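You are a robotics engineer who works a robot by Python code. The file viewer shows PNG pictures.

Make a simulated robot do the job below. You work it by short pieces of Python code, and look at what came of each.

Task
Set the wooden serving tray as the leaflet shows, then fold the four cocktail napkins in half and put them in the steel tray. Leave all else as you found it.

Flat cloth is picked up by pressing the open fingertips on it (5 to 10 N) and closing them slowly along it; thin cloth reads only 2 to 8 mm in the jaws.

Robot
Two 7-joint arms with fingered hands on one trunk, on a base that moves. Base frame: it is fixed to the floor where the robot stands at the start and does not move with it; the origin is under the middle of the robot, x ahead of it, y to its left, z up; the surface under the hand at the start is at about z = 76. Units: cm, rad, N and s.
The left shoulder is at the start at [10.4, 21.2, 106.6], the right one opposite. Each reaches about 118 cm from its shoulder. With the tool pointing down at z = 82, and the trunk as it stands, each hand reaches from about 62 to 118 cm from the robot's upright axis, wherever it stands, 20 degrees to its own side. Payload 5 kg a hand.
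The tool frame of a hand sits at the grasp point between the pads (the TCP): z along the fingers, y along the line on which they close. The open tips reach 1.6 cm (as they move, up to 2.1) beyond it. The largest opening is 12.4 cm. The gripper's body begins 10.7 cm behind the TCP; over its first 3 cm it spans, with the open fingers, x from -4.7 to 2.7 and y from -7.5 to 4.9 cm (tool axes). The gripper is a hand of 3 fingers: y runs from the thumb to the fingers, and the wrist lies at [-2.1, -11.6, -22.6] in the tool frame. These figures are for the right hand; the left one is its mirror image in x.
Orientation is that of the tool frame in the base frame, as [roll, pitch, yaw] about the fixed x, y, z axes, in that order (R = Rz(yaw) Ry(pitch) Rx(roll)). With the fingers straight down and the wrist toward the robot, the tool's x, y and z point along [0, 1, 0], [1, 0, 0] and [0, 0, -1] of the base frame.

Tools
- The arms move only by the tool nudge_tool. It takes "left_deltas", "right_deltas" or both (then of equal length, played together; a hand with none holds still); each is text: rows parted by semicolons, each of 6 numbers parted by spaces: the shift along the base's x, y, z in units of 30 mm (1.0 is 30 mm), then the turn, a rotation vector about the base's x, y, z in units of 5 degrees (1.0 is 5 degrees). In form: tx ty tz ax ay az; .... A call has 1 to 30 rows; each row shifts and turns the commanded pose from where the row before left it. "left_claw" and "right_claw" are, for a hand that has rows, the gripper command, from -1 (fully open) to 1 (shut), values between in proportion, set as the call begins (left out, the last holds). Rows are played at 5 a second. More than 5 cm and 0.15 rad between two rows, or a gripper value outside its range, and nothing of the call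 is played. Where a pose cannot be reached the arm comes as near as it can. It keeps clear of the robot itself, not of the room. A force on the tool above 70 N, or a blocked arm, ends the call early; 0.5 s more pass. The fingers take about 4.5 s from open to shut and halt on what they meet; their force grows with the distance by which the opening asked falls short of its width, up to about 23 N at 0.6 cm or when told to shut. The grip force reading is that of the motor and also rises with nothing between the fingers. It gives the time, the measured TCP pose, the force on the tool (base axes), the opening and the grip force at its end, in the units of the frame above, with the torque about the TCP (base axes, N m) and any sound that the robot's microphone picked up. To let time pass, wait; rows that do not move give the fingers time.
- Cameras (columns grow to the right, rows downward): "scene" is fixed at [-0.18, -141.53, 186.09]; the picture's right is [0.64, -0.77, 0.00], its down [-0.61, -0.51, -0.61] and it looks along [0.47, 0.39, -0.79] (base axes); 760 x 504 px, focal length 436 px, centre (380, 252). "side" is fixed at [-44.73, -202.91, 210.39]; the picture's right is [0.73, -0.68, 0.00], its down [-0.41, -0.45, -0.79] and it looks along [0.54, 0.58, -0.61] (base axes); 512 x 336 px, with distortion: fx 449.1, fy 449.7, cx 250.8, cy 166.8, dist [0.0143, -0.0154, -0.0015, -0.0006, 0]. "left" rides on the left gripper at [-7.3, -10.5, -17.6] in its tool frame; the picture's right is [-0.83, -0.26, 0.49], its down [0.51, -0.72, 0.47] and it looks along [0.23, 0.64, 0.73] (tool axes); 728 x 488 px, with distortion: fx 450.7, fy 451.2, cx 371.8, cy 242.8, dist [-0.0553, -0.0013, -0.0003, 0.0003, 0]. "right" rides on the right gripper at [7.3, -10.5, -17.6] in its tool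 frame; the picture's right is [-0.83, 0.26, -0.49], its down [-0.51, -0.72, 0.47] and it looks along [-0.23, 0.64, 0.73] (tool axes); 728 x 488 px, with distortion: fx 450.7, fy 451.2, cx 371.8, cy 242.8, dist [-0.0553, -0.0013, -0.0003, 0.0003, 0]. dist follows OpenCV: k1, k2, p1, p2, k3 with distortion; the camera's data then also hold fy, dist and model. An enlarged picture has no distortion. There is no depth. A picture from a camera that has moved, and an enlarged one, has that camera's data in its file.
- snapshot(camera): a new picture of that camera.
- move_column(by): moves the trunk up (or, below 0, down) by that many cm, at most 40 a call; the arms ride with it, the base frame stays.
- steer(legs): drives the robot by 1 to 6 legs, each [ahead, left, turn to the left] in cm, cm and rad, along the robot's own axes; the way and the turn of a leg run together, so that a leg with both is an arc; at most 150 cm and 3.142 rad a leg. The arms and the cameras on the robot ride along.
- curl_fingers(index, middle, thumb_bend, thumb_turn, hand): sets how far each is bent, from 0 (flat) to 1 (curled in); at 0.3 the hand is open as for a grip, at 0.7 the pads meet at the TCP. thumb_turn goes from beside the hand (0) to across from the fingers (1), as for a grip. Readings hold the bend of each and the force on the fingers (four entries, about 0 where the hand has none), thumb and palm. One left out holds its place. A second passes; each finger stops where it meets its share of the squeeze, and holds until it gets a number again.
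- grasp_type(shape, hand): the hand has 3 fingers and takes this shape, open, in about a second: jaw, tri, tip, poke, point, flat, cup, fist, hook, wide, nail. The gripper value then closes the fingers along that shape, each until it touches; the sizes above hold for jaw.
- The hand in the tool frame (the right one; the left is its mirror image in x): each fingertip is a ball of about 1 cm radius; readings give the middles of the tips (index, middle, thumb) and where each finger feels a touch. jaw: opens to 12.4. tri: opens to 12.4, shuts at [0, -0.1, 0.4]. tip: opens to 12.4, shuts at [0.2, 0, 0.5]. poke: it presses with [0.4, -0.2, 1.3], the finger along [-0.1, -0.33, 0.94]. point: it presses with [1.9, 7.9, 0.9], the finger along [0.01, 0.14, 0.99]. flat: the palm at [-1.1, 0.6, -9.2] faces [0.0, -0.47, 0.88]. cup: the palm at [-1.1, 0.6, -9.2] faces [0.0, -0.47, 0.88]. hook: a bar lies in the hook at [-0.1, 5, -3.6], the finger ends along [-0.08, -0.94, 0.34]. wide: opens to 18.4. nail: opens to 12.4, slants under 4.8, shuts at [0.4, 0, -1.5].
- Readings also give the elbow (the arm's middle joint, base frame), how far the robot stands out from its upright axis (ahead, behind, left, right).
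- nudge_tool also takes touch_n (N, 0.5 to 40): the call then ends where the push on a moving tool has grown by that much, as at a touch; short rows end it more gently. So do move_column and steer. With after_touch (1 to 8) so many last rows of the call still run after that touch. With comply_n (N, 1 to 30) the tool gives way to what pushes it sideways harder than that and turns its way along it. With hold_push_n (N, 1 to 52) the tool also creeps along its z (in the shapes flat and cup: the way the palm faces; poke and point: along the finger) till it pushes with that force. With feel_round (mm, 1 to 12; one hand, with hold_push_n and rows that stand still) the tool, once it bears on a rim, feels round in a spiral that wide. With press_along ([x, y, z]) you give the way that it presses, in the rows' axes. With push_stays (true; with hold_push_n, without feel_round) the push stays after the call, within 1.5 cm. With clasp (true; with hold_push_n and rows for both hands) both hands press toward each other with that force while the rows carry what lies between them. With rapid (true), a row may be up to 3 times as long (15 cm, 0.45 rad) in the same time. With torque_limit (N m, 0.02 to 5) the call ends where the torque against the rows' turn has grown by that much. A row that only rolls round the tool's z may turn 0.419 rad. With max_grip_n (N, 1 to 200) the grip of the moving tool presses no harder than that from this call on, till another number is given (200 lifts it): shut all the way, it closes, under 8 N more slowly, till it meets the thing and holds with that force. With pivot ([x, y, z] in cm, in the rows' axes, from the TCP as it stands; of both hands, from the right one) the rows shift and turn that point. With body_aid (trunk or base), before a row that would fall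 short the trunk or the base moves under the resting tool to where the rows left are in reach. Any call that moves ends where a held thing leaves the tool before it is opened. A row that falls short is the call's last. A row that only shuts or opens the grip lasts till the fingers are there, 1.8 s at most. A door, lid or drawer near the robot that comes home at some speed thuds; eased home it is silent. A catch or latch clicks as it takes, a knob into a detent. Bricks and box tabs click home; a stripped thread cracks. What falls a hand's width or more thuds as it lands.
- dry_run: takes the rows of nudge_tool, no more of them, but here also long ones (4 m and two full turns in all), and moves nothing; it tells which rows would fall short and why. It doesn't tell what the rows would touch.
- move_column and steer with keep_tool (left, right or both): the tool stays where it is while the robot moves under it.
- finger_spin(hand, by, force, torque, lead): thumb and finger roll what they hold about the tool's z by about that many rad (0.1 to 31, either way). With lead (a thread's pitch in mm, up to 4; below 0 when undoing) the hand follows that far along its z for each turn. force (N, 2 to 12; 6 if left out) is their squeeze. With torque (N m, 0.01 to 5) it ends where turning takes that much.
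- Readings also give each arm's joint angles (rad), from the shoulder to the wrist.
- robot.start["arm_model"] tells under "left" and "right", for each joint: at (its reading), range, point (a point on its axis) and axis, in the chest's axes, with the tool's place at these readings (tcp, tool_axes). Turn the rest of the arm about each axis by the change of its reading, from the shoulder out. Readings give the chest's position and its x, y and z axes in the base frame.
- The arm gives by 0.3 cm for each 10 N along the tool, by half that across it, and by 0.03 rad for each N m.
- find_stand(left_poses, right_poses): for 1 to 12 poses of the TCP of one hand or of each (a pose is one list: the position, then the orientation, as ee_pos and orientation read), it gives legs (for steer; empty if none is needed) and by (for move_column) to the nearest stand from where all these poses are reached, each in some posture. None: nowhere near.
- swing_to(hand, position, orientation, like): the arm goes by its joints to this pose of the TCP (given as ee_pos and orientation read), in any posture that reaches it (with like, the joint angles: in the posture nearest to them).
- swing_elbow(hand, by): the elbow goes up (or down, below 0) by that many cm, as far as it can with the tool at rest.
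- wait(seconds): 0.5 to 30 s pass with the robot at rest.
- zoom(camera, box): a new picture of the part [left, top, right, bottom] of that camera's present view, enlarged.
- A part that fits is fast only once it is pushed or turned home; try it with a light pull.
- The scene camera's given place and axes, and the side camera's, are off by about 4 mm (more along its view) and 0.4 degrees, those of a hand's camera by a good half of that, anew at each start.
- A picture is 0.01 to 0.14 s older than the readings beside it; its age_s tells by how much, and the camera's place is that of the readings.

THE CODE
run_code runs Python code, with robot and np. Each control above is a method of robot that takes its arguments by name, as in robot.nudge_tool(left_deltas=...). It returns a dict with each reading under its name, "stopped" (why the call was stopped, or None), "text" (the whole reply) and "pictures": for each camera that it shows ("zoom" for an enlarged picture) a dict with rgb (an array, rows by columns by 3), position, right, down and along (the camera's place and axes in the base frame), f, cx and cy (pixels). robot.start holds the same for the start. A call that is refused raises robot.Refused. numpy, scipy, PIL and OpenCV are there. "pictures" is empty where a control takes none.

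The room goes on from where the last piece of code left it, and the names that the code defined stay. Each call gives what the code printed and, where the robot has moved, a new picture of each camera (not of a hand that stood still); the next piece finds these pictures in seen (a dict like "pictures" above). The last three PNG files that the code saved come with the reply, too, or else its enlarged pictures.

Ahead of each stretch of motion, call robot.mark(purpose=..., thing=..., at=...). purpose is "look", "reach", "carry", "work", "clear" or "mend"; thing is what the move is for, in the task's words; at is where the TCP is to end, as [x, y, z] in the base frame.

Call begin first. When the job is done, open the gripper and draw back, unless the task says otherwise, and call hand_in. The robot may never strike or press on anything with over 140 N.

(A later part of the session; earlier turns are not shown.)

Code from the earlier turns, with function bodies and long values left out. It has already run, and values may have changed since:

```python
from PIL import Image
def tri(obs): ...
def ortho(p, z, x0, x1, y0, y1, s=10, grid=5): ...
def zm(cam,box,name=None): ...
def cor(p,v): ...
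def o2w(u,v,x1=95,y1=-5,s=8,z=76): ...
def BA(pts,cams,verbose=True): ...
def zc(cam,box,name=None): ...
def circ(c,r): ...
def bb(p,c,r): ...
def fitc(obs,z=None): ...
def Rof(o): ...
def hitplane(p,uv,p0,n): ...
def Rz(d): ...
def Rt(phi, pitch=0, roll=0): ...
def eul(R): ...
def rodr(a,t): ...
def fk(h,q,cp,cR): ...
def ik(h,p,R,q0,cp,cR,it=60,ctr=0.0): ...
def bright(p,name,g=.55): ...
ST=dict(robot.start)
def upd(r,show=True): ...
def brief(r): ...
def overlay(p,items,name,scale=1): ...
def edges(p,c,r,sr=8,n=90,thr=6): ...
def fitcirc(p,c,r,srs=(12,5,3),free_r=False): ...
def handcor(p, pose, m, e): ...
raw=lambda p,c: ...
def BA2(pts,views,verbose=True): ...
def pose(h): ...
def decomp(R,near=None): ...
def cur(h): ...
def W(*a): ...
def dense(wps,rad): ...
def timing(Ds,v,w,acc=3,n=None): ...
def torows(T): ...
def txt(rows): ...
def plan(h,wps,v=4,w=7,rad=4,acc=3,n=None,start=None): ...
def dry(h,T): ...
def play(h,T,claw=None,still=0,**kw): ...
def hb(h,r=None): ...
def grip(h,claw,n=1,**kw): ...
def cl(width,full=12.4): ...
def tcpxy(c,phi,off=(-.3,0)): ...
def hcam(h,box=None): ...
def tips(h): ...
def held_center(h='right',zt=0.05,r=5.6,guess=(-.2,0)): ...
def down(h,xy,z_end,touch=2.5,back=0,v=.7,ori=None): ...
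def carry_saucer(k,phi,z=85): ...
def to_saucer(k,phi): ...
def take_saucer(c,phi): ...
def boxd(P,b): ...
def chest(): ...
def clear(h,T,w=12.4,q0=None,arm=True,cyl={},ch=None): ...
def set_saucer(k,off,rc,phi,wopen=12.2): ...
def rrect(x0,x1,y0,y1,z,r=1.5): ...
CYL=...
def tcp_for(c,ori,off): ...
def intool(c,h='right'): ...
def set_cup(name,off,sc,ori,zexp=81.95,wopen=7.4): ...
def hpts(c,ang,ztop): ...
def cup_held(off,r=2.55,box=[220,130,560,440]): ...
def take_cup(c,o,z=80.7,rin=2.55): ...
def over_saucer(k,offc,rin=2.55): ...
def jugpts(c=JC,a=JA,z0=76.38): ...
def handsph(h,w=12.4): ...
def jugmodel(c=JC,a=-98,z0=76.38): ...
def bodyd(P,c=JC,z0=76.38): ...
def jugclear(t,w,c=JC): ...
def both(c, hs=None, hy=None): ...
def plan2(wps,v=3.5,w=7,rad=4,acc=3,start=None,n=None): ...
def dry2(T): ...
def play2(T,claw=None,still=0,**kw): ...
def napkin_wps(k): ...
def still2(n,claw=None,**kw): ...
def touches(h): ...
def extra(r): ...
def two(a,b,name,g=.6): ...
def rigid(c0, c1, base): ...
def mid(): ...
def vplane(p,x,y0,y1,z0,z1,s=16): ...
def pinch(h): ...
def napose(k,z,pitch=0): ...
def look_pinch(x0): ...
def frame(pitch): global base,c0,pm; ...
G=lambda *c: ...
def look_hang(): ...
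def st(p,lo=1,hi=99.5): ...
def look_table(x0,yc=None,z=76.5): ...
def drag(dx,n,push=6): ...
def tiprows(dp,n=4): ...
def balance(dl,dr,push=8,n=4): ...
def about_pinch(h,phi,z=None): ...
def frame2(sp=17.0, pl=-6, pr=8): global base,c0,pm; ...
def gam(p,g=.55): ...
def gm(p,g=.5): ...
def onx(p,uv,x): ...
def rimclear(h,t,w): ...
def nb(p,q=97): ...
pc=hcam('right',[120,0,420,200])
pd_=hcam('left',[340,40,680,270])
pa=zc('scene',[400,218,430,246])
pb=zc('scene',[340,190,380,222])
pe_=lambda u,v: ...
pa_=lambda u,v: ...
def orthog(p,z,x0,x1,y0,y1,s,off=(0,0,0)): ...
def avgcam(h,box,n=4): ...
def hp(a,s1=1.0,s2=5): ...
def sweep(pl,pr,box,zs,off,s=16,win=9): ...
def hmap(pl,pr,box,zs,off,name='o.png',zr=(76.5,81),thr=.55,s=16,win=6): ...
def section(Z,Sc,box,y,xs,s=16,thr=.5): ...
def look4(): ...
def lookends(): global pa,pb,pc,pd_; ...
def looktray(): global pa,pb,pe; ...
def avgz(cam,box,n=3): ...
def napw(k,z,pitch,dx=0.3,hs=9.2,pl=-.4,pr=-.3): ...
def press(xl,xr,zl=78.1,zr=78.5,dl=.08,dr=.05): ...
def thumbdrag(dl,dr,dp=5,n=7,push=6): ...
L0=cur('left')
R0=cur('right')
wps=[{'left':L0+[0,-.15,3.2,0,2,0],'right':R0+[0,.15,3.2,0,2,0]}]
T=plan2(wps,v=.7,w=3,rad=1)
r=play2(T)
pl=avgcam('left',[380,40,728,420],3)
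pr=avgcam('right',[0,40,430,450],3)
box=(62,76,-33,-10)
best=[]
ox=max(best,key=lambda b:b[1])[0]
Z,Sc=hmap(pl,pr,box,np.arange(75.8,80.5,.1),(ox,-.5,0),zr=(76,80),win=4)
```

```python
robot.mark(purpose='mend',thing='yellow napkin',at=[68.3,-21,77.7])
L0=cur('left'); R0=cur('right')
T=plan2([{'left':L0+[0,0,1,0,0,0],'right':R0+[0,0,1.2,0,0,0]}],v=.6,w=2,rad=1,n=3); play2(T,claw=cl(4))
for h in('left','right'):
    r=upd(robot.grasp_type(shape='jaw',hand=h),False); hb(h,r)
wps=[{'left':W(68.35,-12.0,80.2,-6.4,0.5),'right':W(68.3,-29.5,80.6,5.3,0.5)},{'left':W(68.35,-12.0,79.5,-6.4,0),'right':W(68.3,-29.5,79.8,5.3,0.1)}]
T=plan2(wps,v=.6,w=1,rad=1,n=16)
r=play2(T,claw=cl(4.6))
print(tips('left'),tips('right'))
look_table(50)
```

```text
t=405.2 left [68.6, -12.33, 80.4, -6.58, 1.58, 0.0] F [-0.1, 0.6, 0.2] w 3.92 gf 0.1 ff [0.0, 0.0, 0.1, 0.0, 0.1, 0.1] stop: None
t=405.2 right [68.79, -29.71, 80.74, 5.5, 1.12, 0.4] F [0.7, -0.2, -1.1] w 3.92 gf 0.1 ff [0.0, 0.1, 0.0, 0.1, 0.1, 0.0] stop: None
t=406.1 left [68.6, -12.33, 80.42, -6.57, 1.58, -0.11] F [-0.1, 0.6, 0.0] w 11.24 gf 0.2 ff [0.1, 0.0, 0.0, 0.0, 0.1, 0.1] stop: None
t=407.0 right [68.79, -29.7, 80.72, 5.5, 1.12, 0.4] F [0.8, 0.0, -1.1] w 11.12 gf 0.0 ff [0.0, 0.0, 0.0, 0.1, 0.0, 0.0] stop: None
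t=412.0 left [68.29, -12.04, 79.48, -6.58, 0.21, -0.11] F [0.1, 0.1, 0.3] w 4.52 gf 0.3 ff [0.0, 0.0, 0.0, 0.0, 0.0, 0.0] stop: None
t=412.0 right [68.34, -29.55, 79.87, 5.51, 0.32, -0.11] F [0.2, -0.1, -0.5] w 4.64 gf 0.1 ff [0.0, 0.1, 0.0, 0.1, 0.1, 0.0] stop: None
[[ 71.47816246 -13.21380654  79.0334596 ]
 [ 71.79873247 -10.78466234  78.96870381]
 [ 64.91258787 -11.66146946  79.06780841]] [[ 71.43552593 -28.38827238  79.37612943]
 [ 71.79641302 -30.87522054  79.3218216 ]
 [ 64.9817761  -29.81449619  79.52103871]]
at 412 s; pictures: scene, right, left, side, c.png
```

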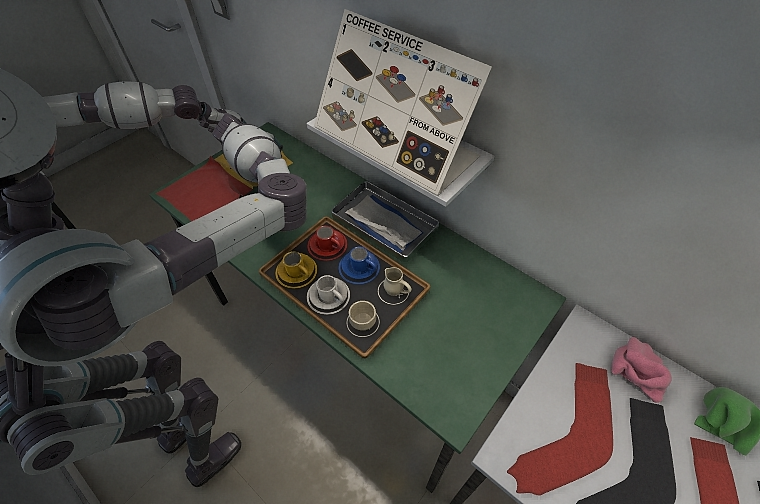

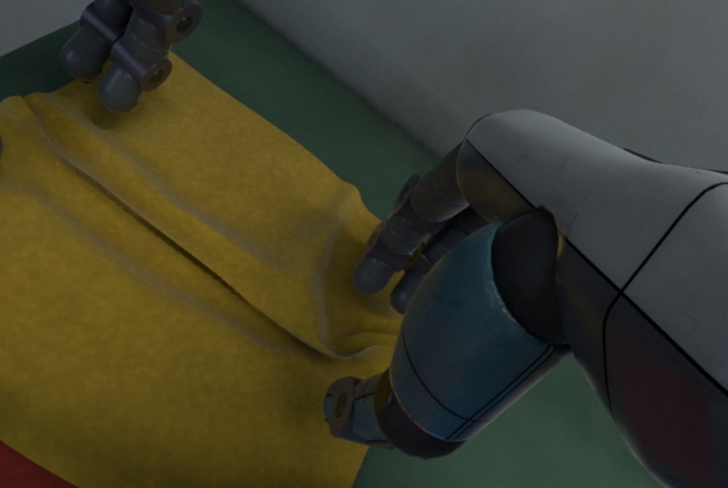

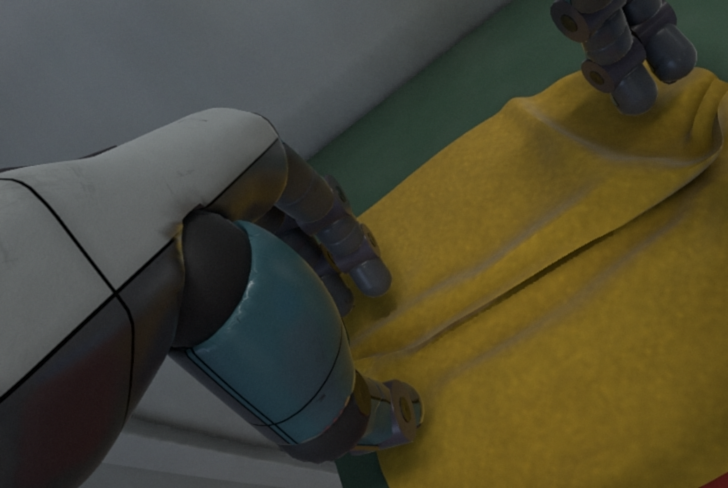

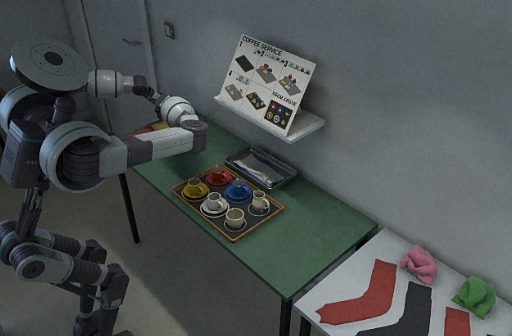

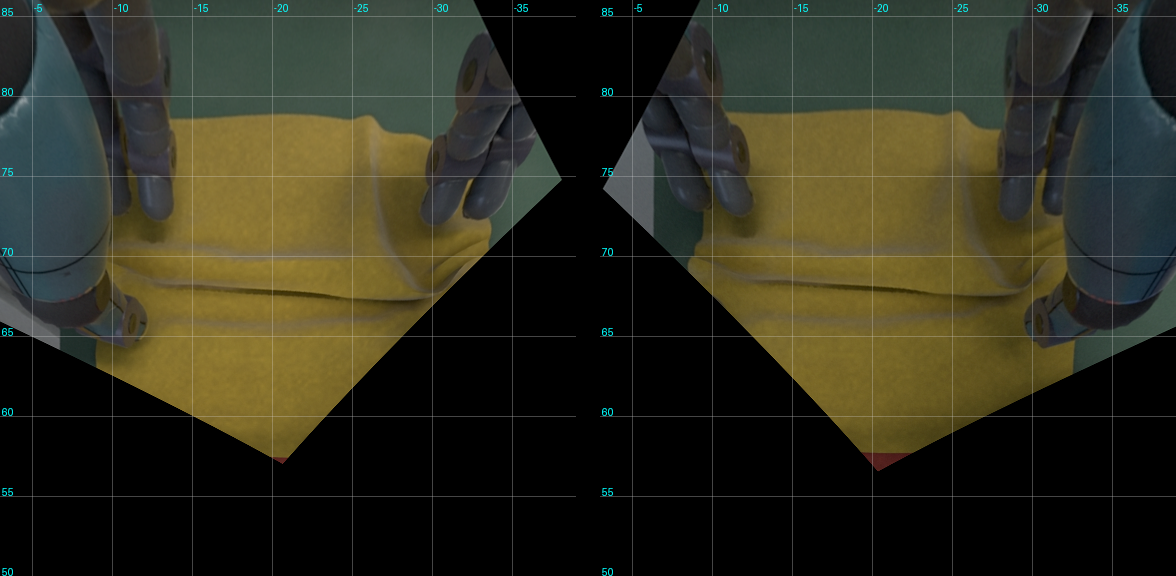

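```python
tg={'left':cur('left')+[0,-.3,-1.0,-.5,-.5,0],'right':cur('right')+[0,0,-1.0,.5,-.5,0]}
T=plan2([tg],v=.6,w=2,rad=1,n=3)
rows={h:np.r_[torows(T[h]),np.zeros((8,6))] for h in T}
r=upd(robot.nudge_tool(left_deltas=txt(rows['left']),right_deltas=txt(rows['right']),hold_push_n=8),False); hb('left'); hb('right',r); extra(r)
print(ST['left_wrist_torque'],ST['right_wrist_torque']); print(tips('left'),tips('right'))
```

```text
t=414.7 left [68.38, -12.43, 77.52, -6.98, -0.09, -0.06] F [0.9, 1.3, 7.0] w 4.64 gf 0.0 ff [0.5, 0.0, 0.1, 0.0, 2.0, 0.1] stop: None
t=414.7 right [68.37, -29.58, 77.85, 5.68, -0.21, 0.11] F [2.0, -0.5, 8.6] w 4.48 gf 0.0 ff [0.0, 0.0, 0.1, 0.0, 0.8, 0.0] stop: None
['left_mean force: [0.5, 1.48, 6.82]', 'left_touch: [[-1.43, 3.41, 1.55], -, [-0.52, -3.83, 1.66]]', 'right_mean force: [1.24, -0.21, 7.73]', 'right_touch: [-, -, [0.56, -3.92, 1.68]]']
[-0.07, 0.01, 0.03] [-0.03, 0.0, -0.03]
[[ 71.56884845 -13.69732368  77.01558328]
 [ 71.89483453 -11.19843903  76.99303146]
 [ 65.00329627 -12.02715627  77.12542572]] [[ 71.5515984  -28.34771065  77.29000487]
 [ 71.82120498 -30.7528688   77.30505692]
 [ 64.97928024 -29.956918    77.47217419]]
at 415 s; pictures: scene, right, left, side
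```

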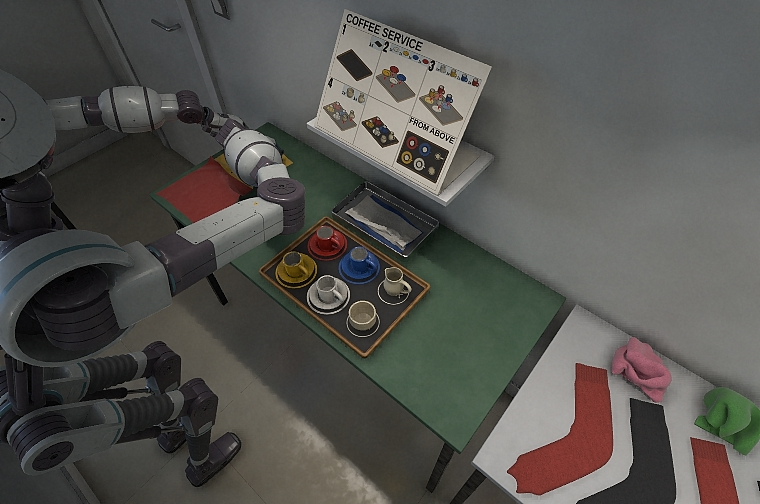

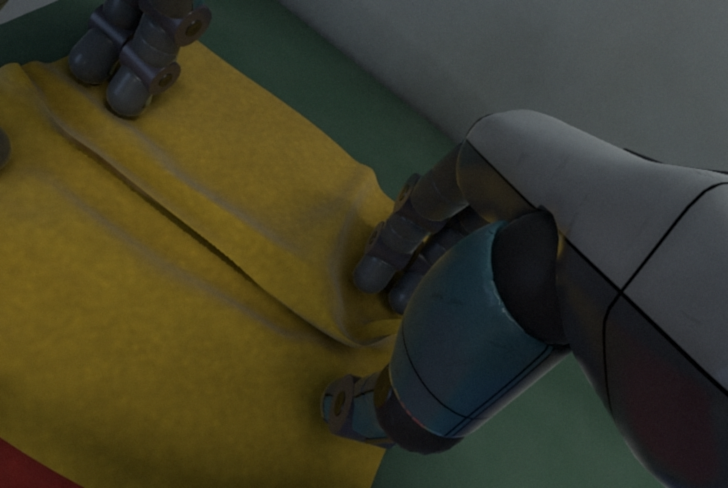

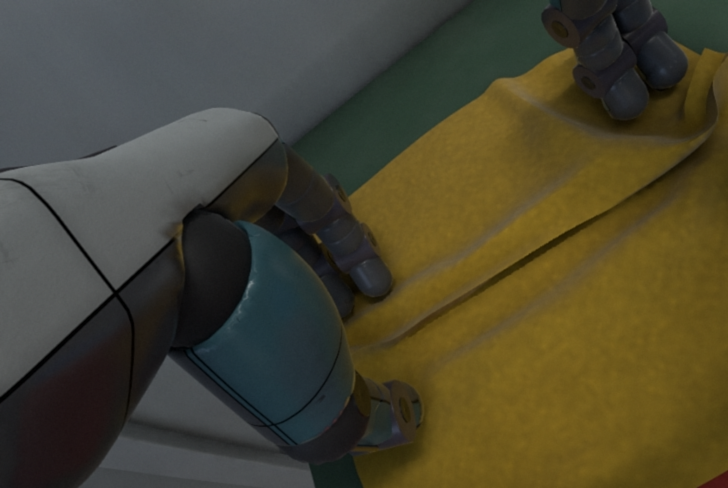

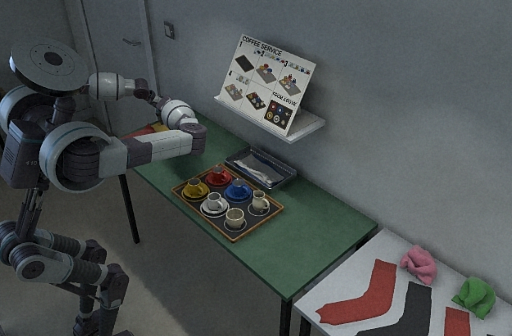

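```python
r=still2(10,claw=1,hold_push_n=8); extra(r); print(ST['left_wrist_torque'],ST['right_wrist_torque'])
look4(); look_table(50); print(tips('left'),tips('right'))
```

```text
t=419.9 left [68.34, -12.44, 77.44, -7.03, -0.21, 0.23] F [-1.4, 0.3, 7.7] w 0.0 gf 22.8 ff [0.1, 0.1, 0.1, 0.0, 2.1, 0.0] stop: None
t=419.9 right [68.31, -29.51, 77.76, 5.8, 0.03, 0.23] F [1.4, 0.0, 9.0] w 0.0 gf 22.8 ff [2.3, 0.1, 0.1, 0.0, 0.1, 0.0] stop: None
['left_mean force: [-1.12, 0.37, 7.34]', 'left_touch: [-, -, [-0.79, -0.54, 1.53]]', 'right_mean force: [0.4, -0.42, 8.56]', 'right_touch: [[1.38, 0.99, 1.53], -, -]']
[-0.1, 0.02, -0.06] [0.09, -0.05, 0.01]
[[ 70.07252596 -13.49931692  77.2199967 ]
 [ 68.63390316 -10.86241174  77.01604694]
 [ 68.17239341 -12.73085978  77.23922993]] [[ 69.10271751 -28.60388326  77.41380438]
 [ 68.62095316 -31.08507085  77.3636921 ]
 [ 67.28196798 -29.38240971  77.56032306]]
at 420 s; pictures: scene, right, left, side, a.png, c.png
```

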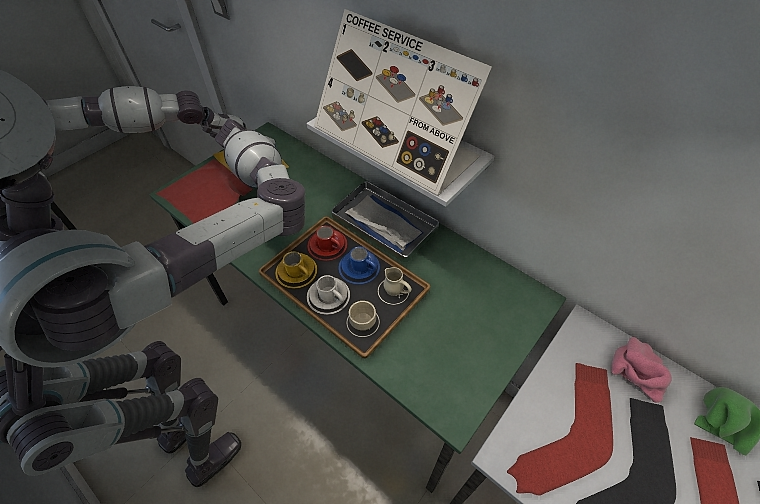

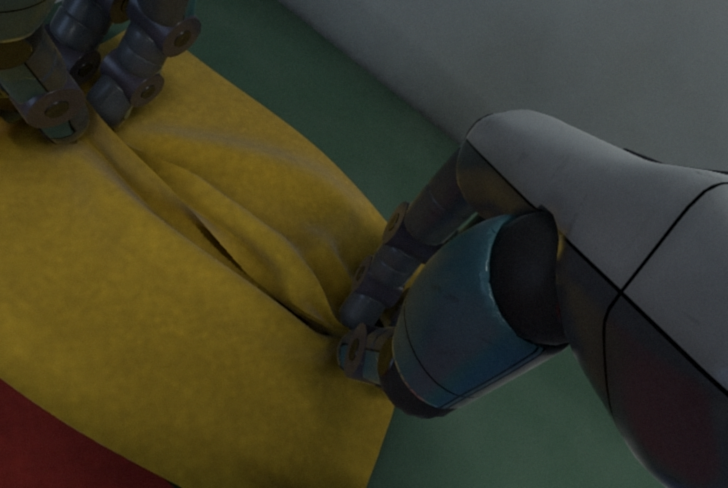

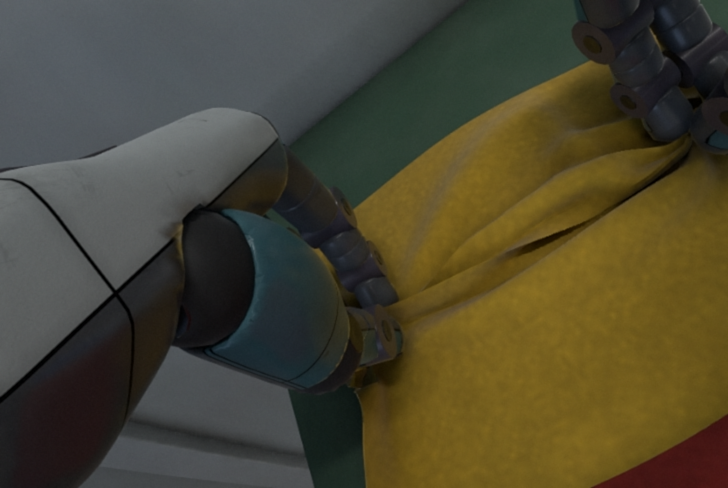

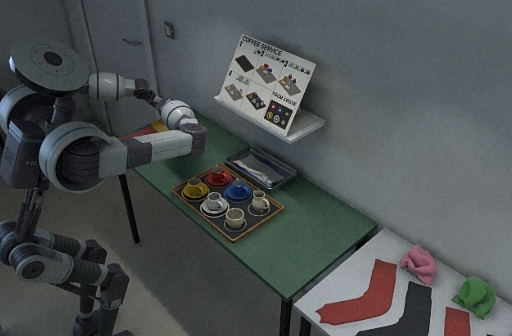

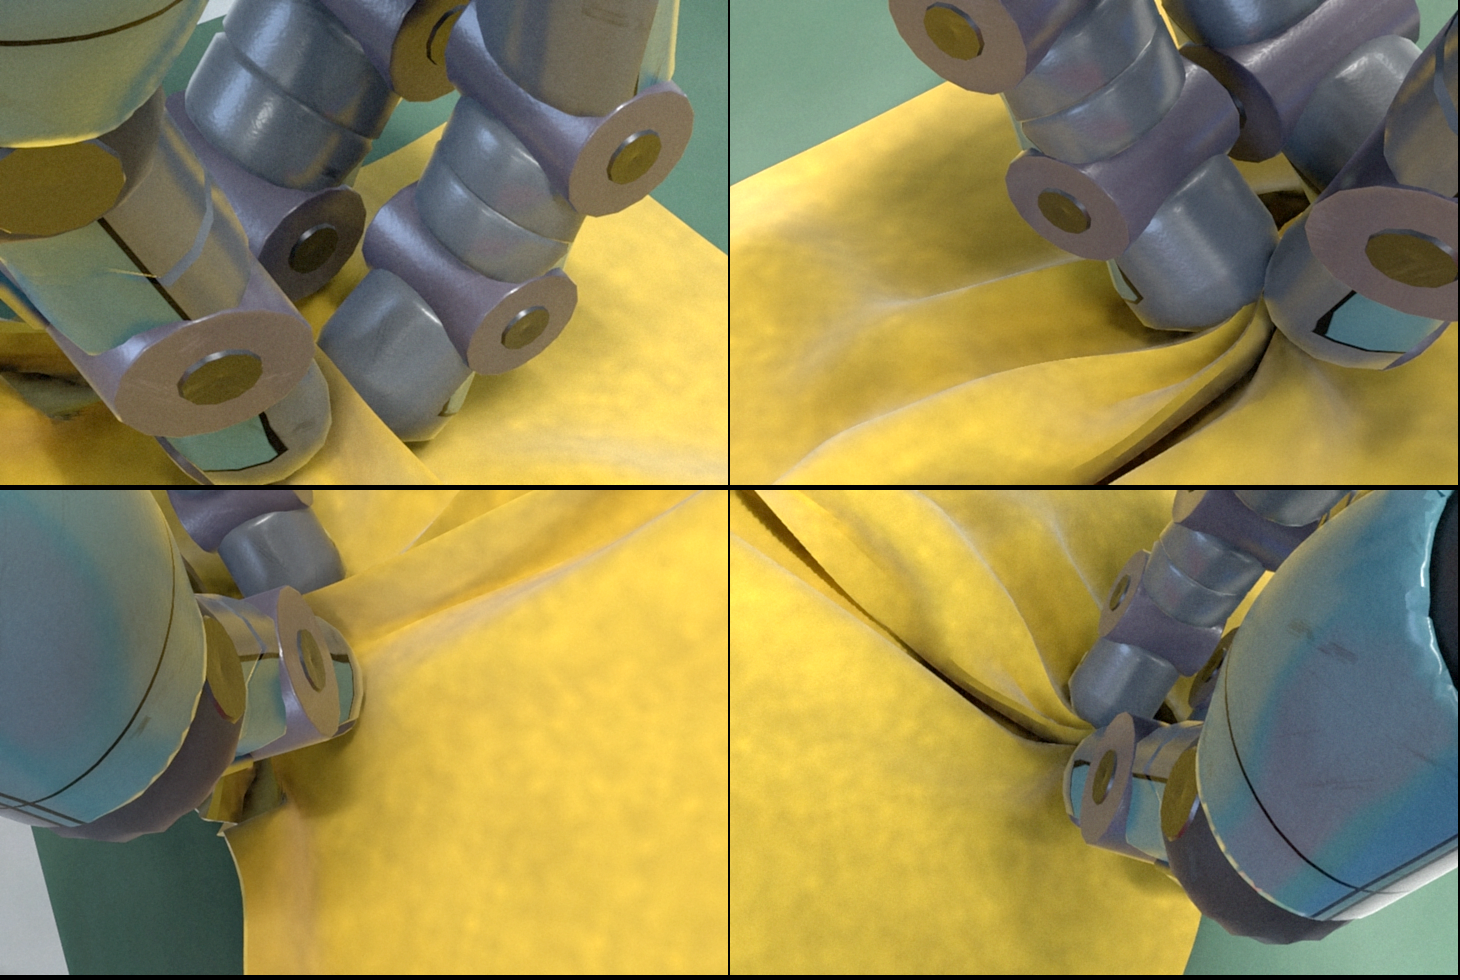

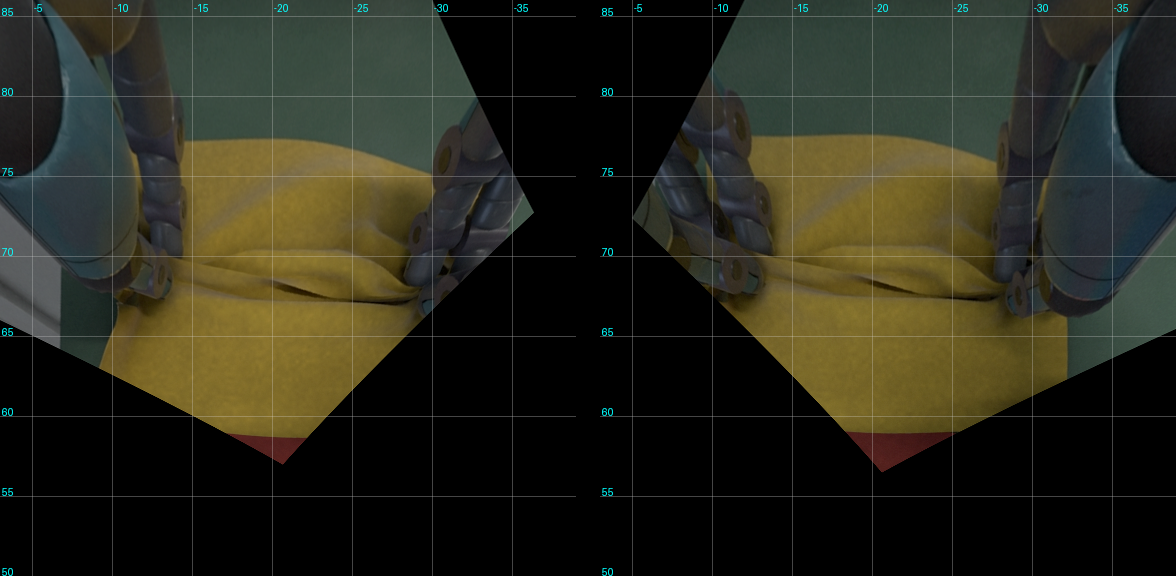

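```python
robot.mark(purpose='work',thing='yellow napkin',at=[68.4,-21,82])
L0=cur('left'); R0=cur('right')
wps=[{'left':L0+[-.4,0,4.4,0,4,0],'right':R0+[.4,0,4.2,0,4,0]}]
T=plan2(wps,v=.9,w=3,rad=1)
r=play2(T)
look4(); look_table(50); print(pinch('left'),pinch('right'))
```

```text
t=421.9 left [67.92, -12.33, 81.32, -6.98, 3.3, -0.0] F [-0.2, 0.3, -0.2] w 0.0 gf 23.0 ff [0.1, 0.1, 0.0, 0.0, 0.0, 0.0] stop: None
t=421.9 right [68.69, -29.54, 81.37, 5.8, 3.53, 0.0] F [0.4, 0.2, -0.5] w 0.0 gf 23.1 ff [0.0, 0.1, 0.0, 0.0, 0.0, 0.0] stop: None
[ 68.71406648 -13.00648686  81.1648422 ] [ 68.67606237 -29.16448674  81.0608956 ]
at 422 s; pictures: scene, right, left, side, a.png, c.png
```

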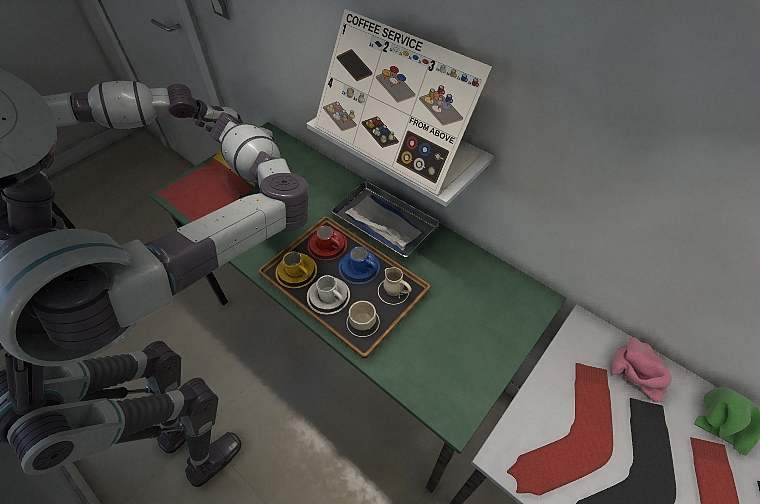

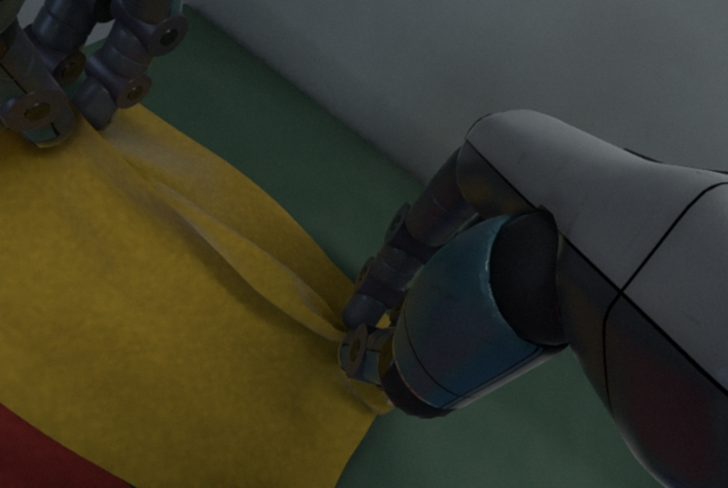

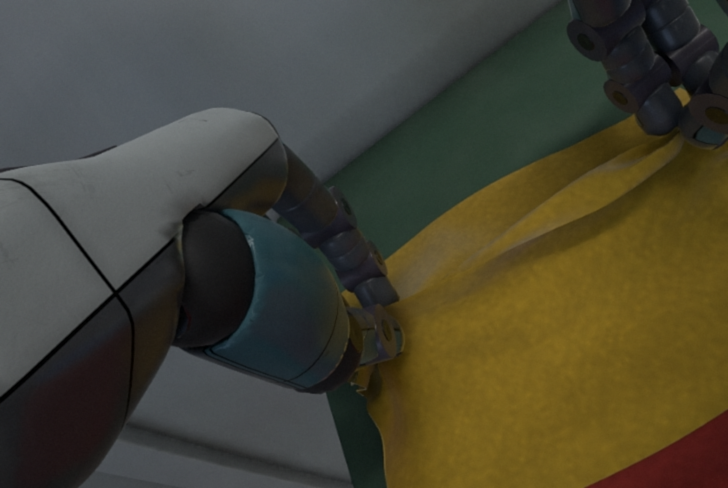

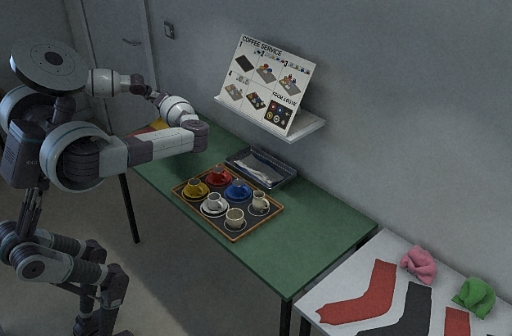

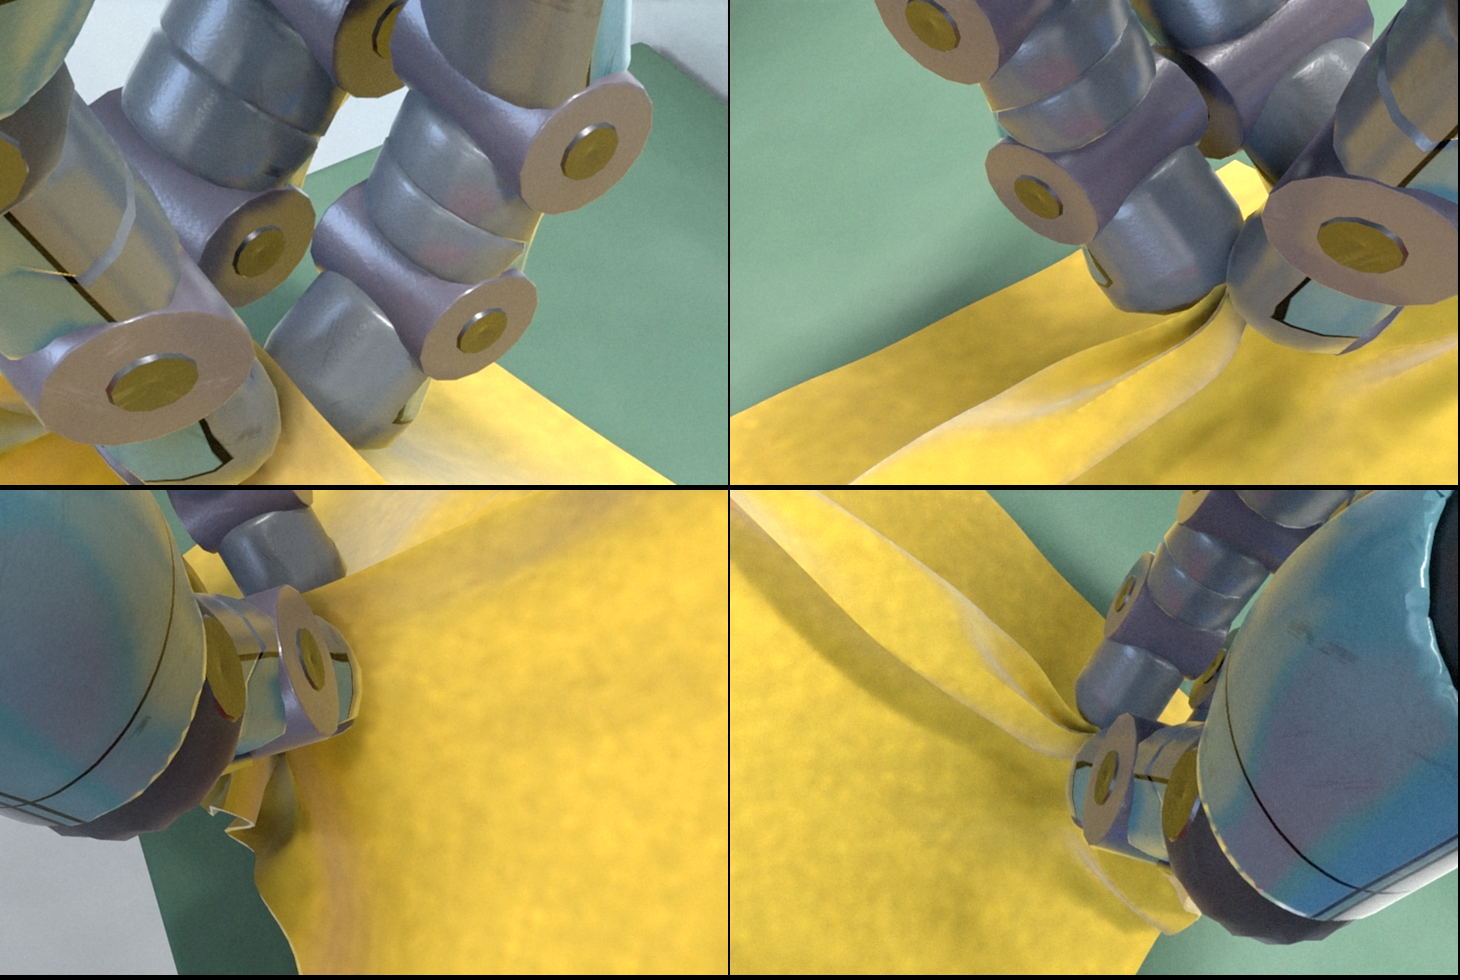

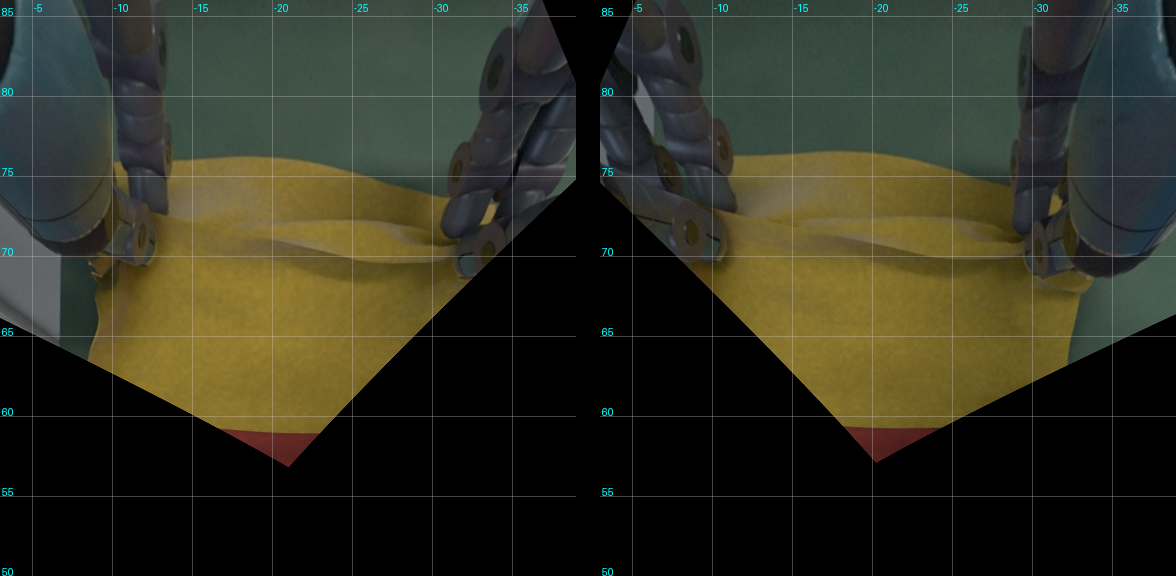

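```python
frame2(16.4,-8,8)
wps=[G(69,-21.5,87,0,16),G(71,-27,93,0,34),G(77,-46,93.6,0,44),G(80.3,-79.6,93.4,0,44),G(81.9,-79.6,91.6,0,42)]
T=plan2(wps,v=2.6,w=5,rad=4)
print(len(T['left']),dry2(T)); print(clear('right',T['right'],1.0,cyl=CYL),clear('left',T['left'],1.0,cyl=CYL))
# and on through the laying
w2=wps+[G(81,-79.6,88.7,0,38),G(74.8,-79.6,83.4,0.3,20),G(71.3,-79.6,80.2,1,5)]
T2=plan2(w2,v=2.6,w=5,rad=4); print(dry2(T2).split('\n')[0]); print(clear('right',T2['right'],1.0,cyl=CYL),clear('left',T2['left'],1.0,cyl=CYL))
```

```text
31 every row is in reach
left fingertips at the last pose, as now bent (base frame): [[82.7, -71.8, 92.2], [81.7, -69.2, 91.2], [81.3, -71.1, 91.0]]
right fingertips at the last pose, as now bent (base frame): [[82.6, -87.4, 92.2], [82.2, -89.8, 91.8], [81.2, -88.3, 91.1]]
{'shelf': (4.0, 16, 11), 'wall': (1.6, 30, 9), 'br1': (2.0, 18, 11), 'jmargin': 0.46, 'ikerr': 0.0} {'shelf': (4.8, 24, 11), 'wall': (2.1, 30, 9), 'br1': (2.7, 25, 11), 'jmargin': 0.54, 'ikerr': 0.0}
every row is in reach
{'shelf': (3.9, 37, 16), 'wall': (1.9, 29, 9), 'br1': (2.0, 18, 11), 'jmargin': 0.46, 'ikerr': 0.0} {'shelf': (4.8, 24, 11), 'wall': (2.4, 29, 9), 'br1': (2.7, 25, 11), 'rcup': (5.1, 37, 4), 'jmargin': 0.53, 'ikerr': 0.0}
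at 422 s; pictures: scene, side
```

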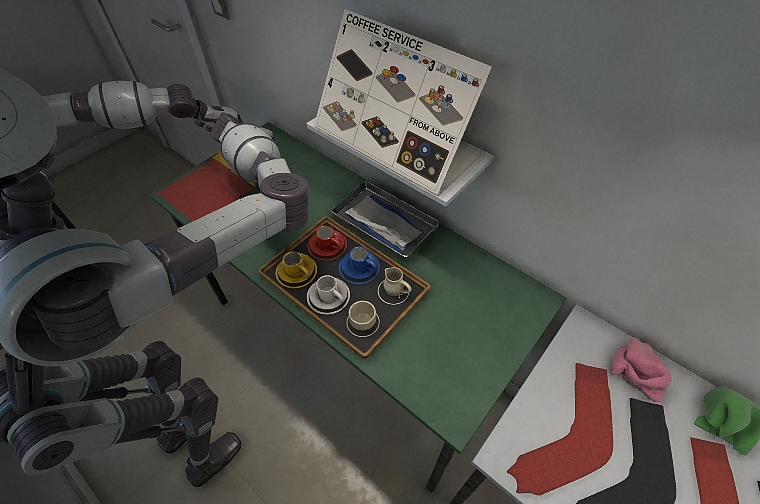

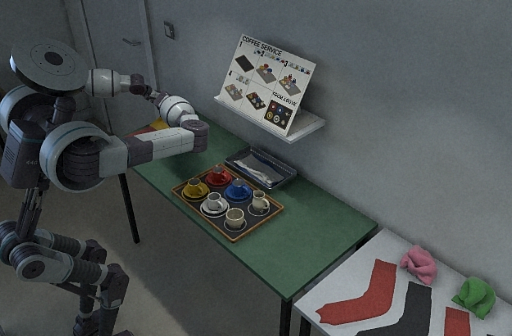

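```python
robot.mark(purpose='carry',thing='yellow napkin',at=[81.9,-79.6,91.6])
r=play2(T)
r=upd(robot.wait(seconds=.5),False)
look_hang(); lookends(); pe=zc('side',[235,125,305,180]); gm(pe,.5).resize((1280,840),Image.BICUBIC).save('c.png')
print(pinch('left'),pinch('right'))
```

```text
t=428.3 left [81.19, -70.8, 91.27, -10.61, 41.8, 7.31] F [-0.1, 0.3, -0.5] w 0.0 gf 22.6 ff [0.1, 0.0, 0.0, 0.0, 0.1, 0.0] stop: None
t=428.3 right [81.86, -88.21, 91.93, 10.73, 41.78, -6.69] F [2.6, 2.4, -0.6] w 0.0 gf 23.0 ff [0.1, 0.0, 0.0, 0.1, 0.0, 0.1] stop: None
[ 82.05903869 -71.46445119  91.66358485] [ 82.01122324 -87.85525979  91.69115183]
at 430 s; pictures: scene, right, left, side, a.png, b.png, c.png
```

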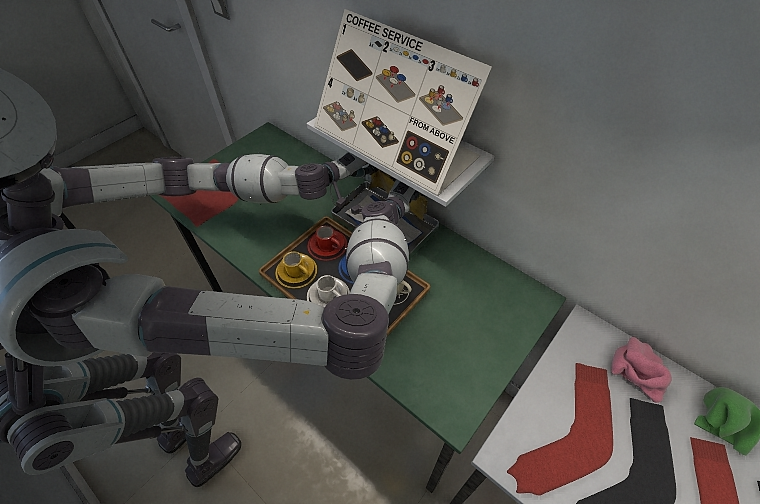

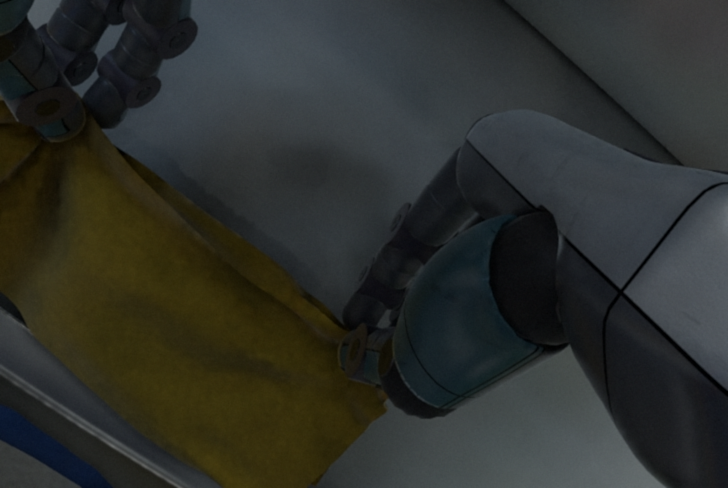

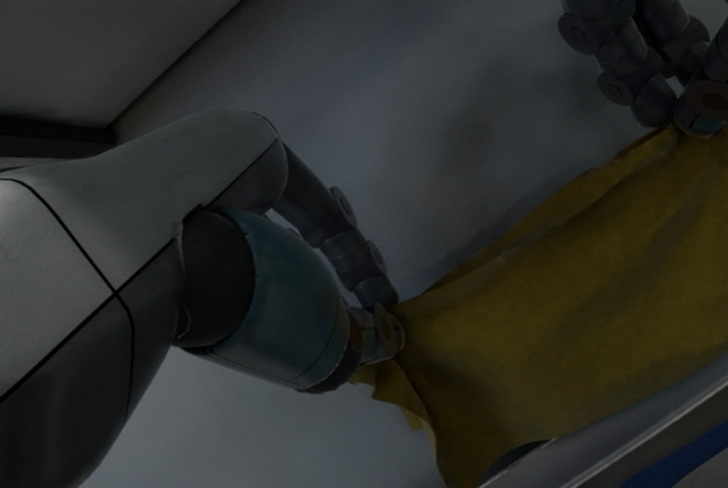

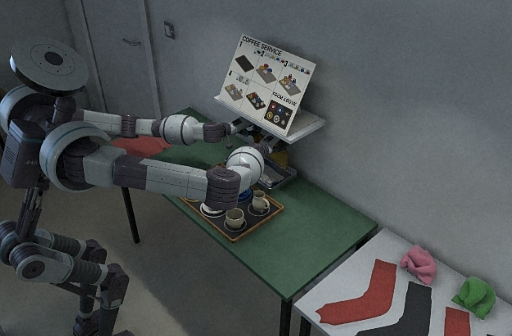

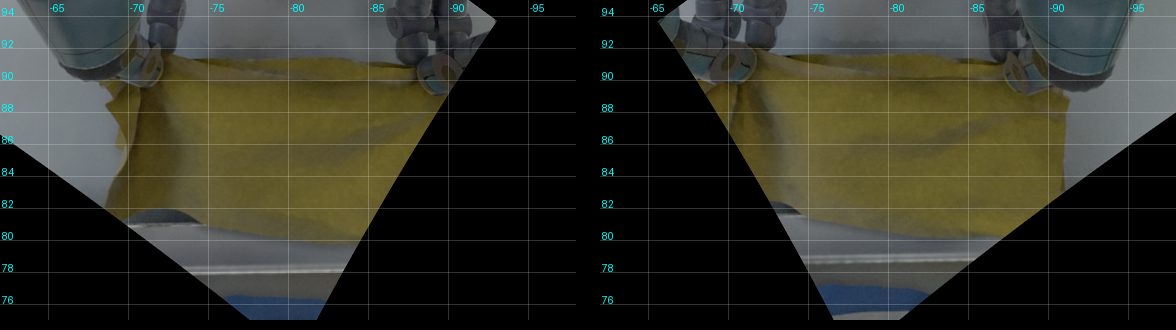

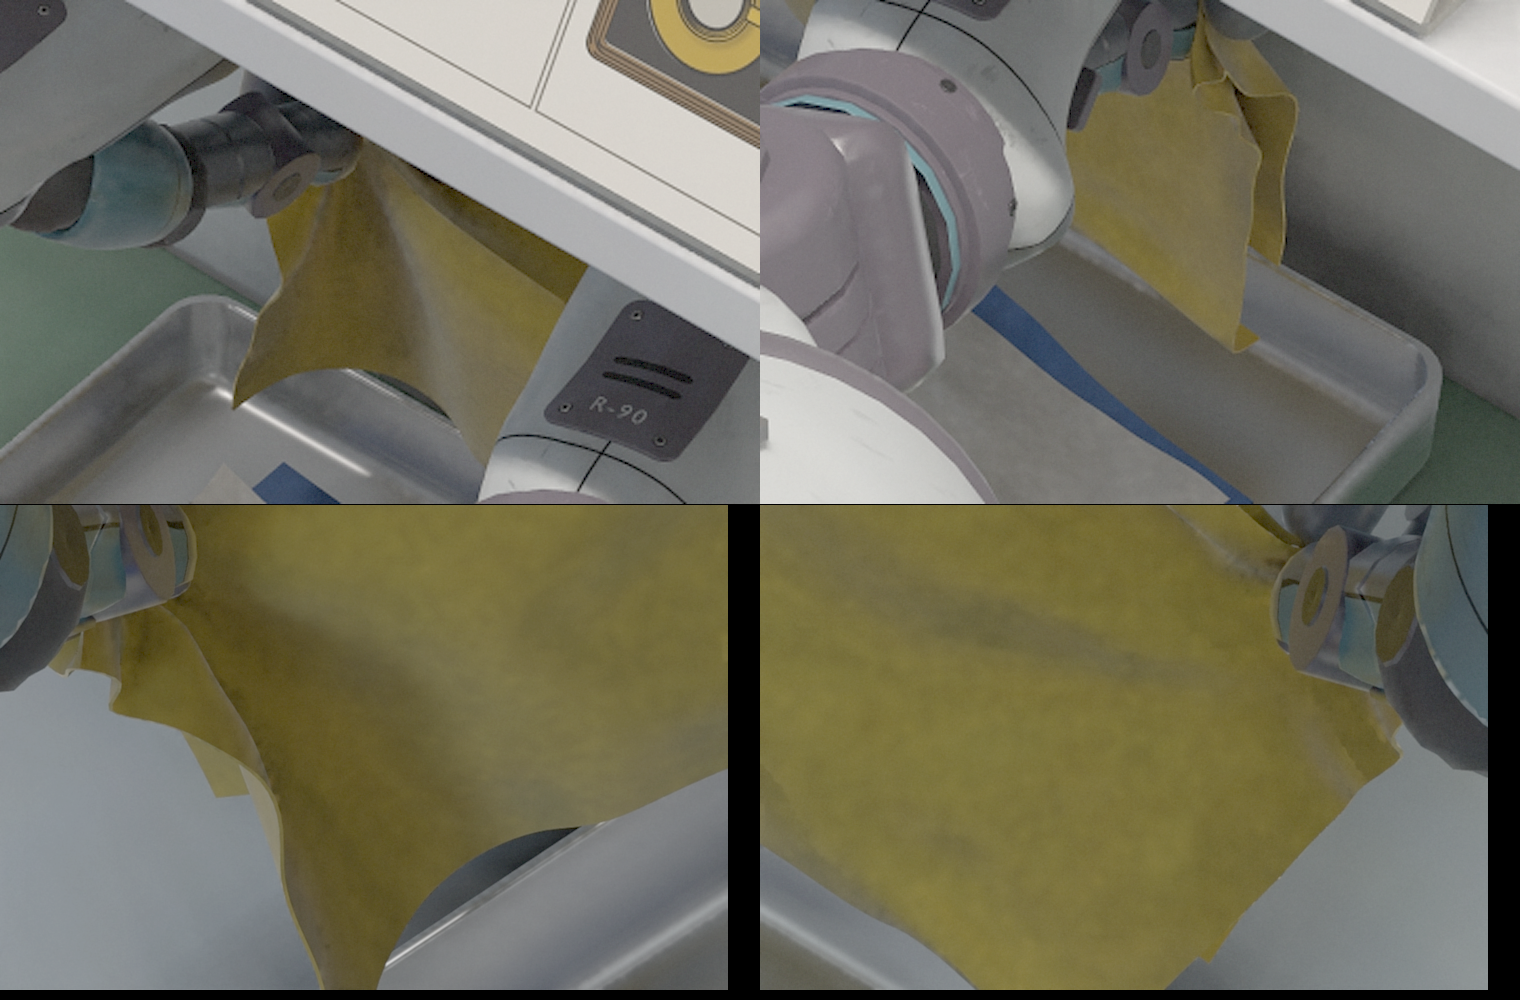

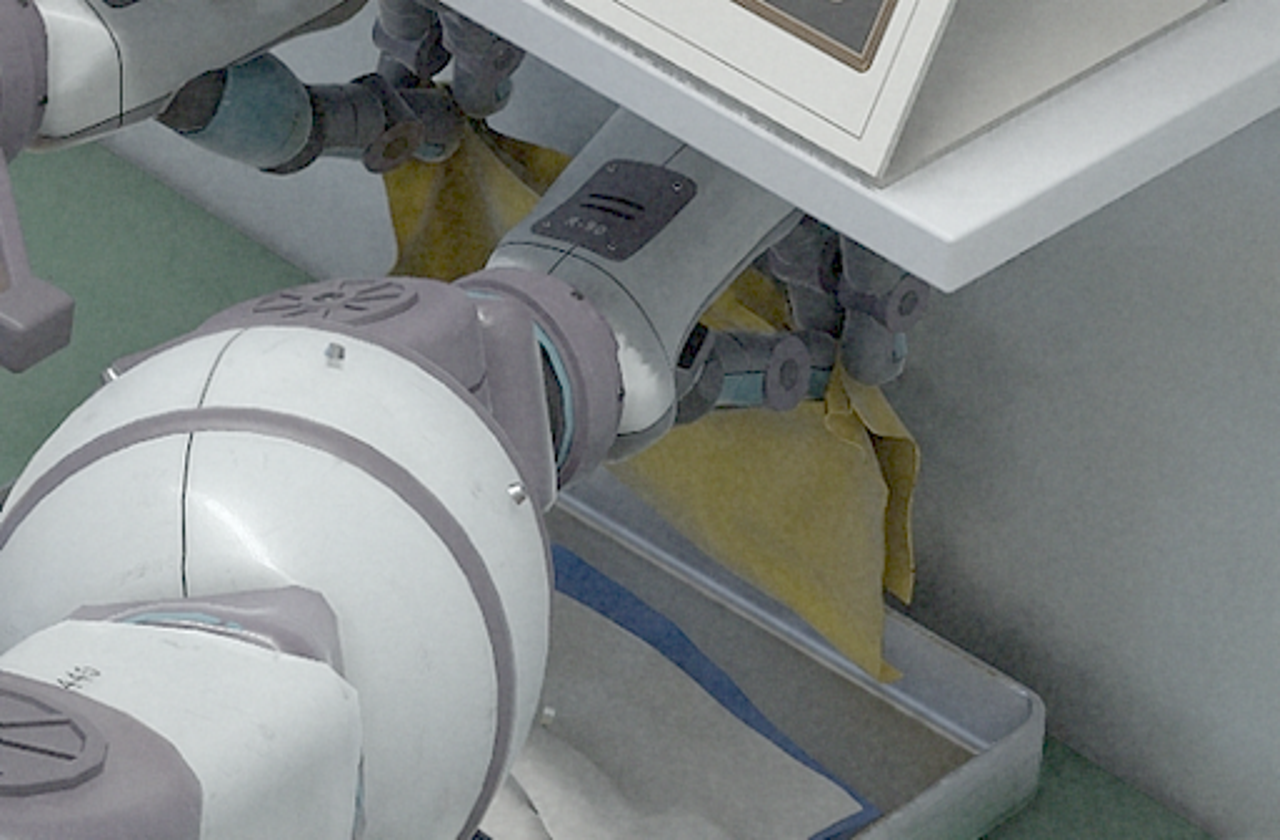

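```python
print('near R',tri([(pb,(1240-760,350)),(pe,(884/2.5,681/2.5))]))
print('far R',tri([(pb,(1282-760,265)),(pe,(910/2.5,603/2.5))]))
print('far R b',tri([(pb,(1282-760,265)),(pc,(1210-760,963-505))]))
for x in(79,80,81,82,83,84,85): print(x,onx(pa,(233,408),x),onx(pd_,(218,797-505),x),onx(pd_,(560,828-505),x))
```

```text
near R (array([ 82.28032975, -90.27572766,  79.22128551]), [array([ 1.6, -1.2]), array([-0.4,  0.2])])
far R (array([ 82.70533535, -90.90076968,  82.47714238]), [array([-1.6,  0.9]), array([ 0.7, -0.4])])
far R b (array([ 82.4475229 , -91.10414339,  83.01520312]), [array([ 0.5, -4. ]), array([-0.6,  5.4])])
79 [ 79.  -69.4  82.5] [ 79.  -70.3  87.5] [ 79.  -74.5  83.8]
80 [ 80.  -68.5  81.2] [ 80. -70.  87.] [ 80.  -74.4  83.1]
81 [ 81.  -67.6  79.9] [ 81.  -69.6  86.5] [ 81.  -74.3  82.3]
82 [ 82.  -66.7  78.6] [ 82.  -69.3  86. ] [ 82.  -74.2  81.6]
83 [ 83.  -65.7  77.3] [ 83.  -68.9  85.4] [ 83.  -74.   80.9]
84 [ 84.  -64.8  75.9] [ 84.  -68.6  84.9] [ 84.  -73.9  80.2]
85 [ 85.  -63.9  74.6] [ 85.  -68.2  84.4] [ 85.  -73.8  79.5]
at 430 s; pictures: none, as the robot has not moved
```

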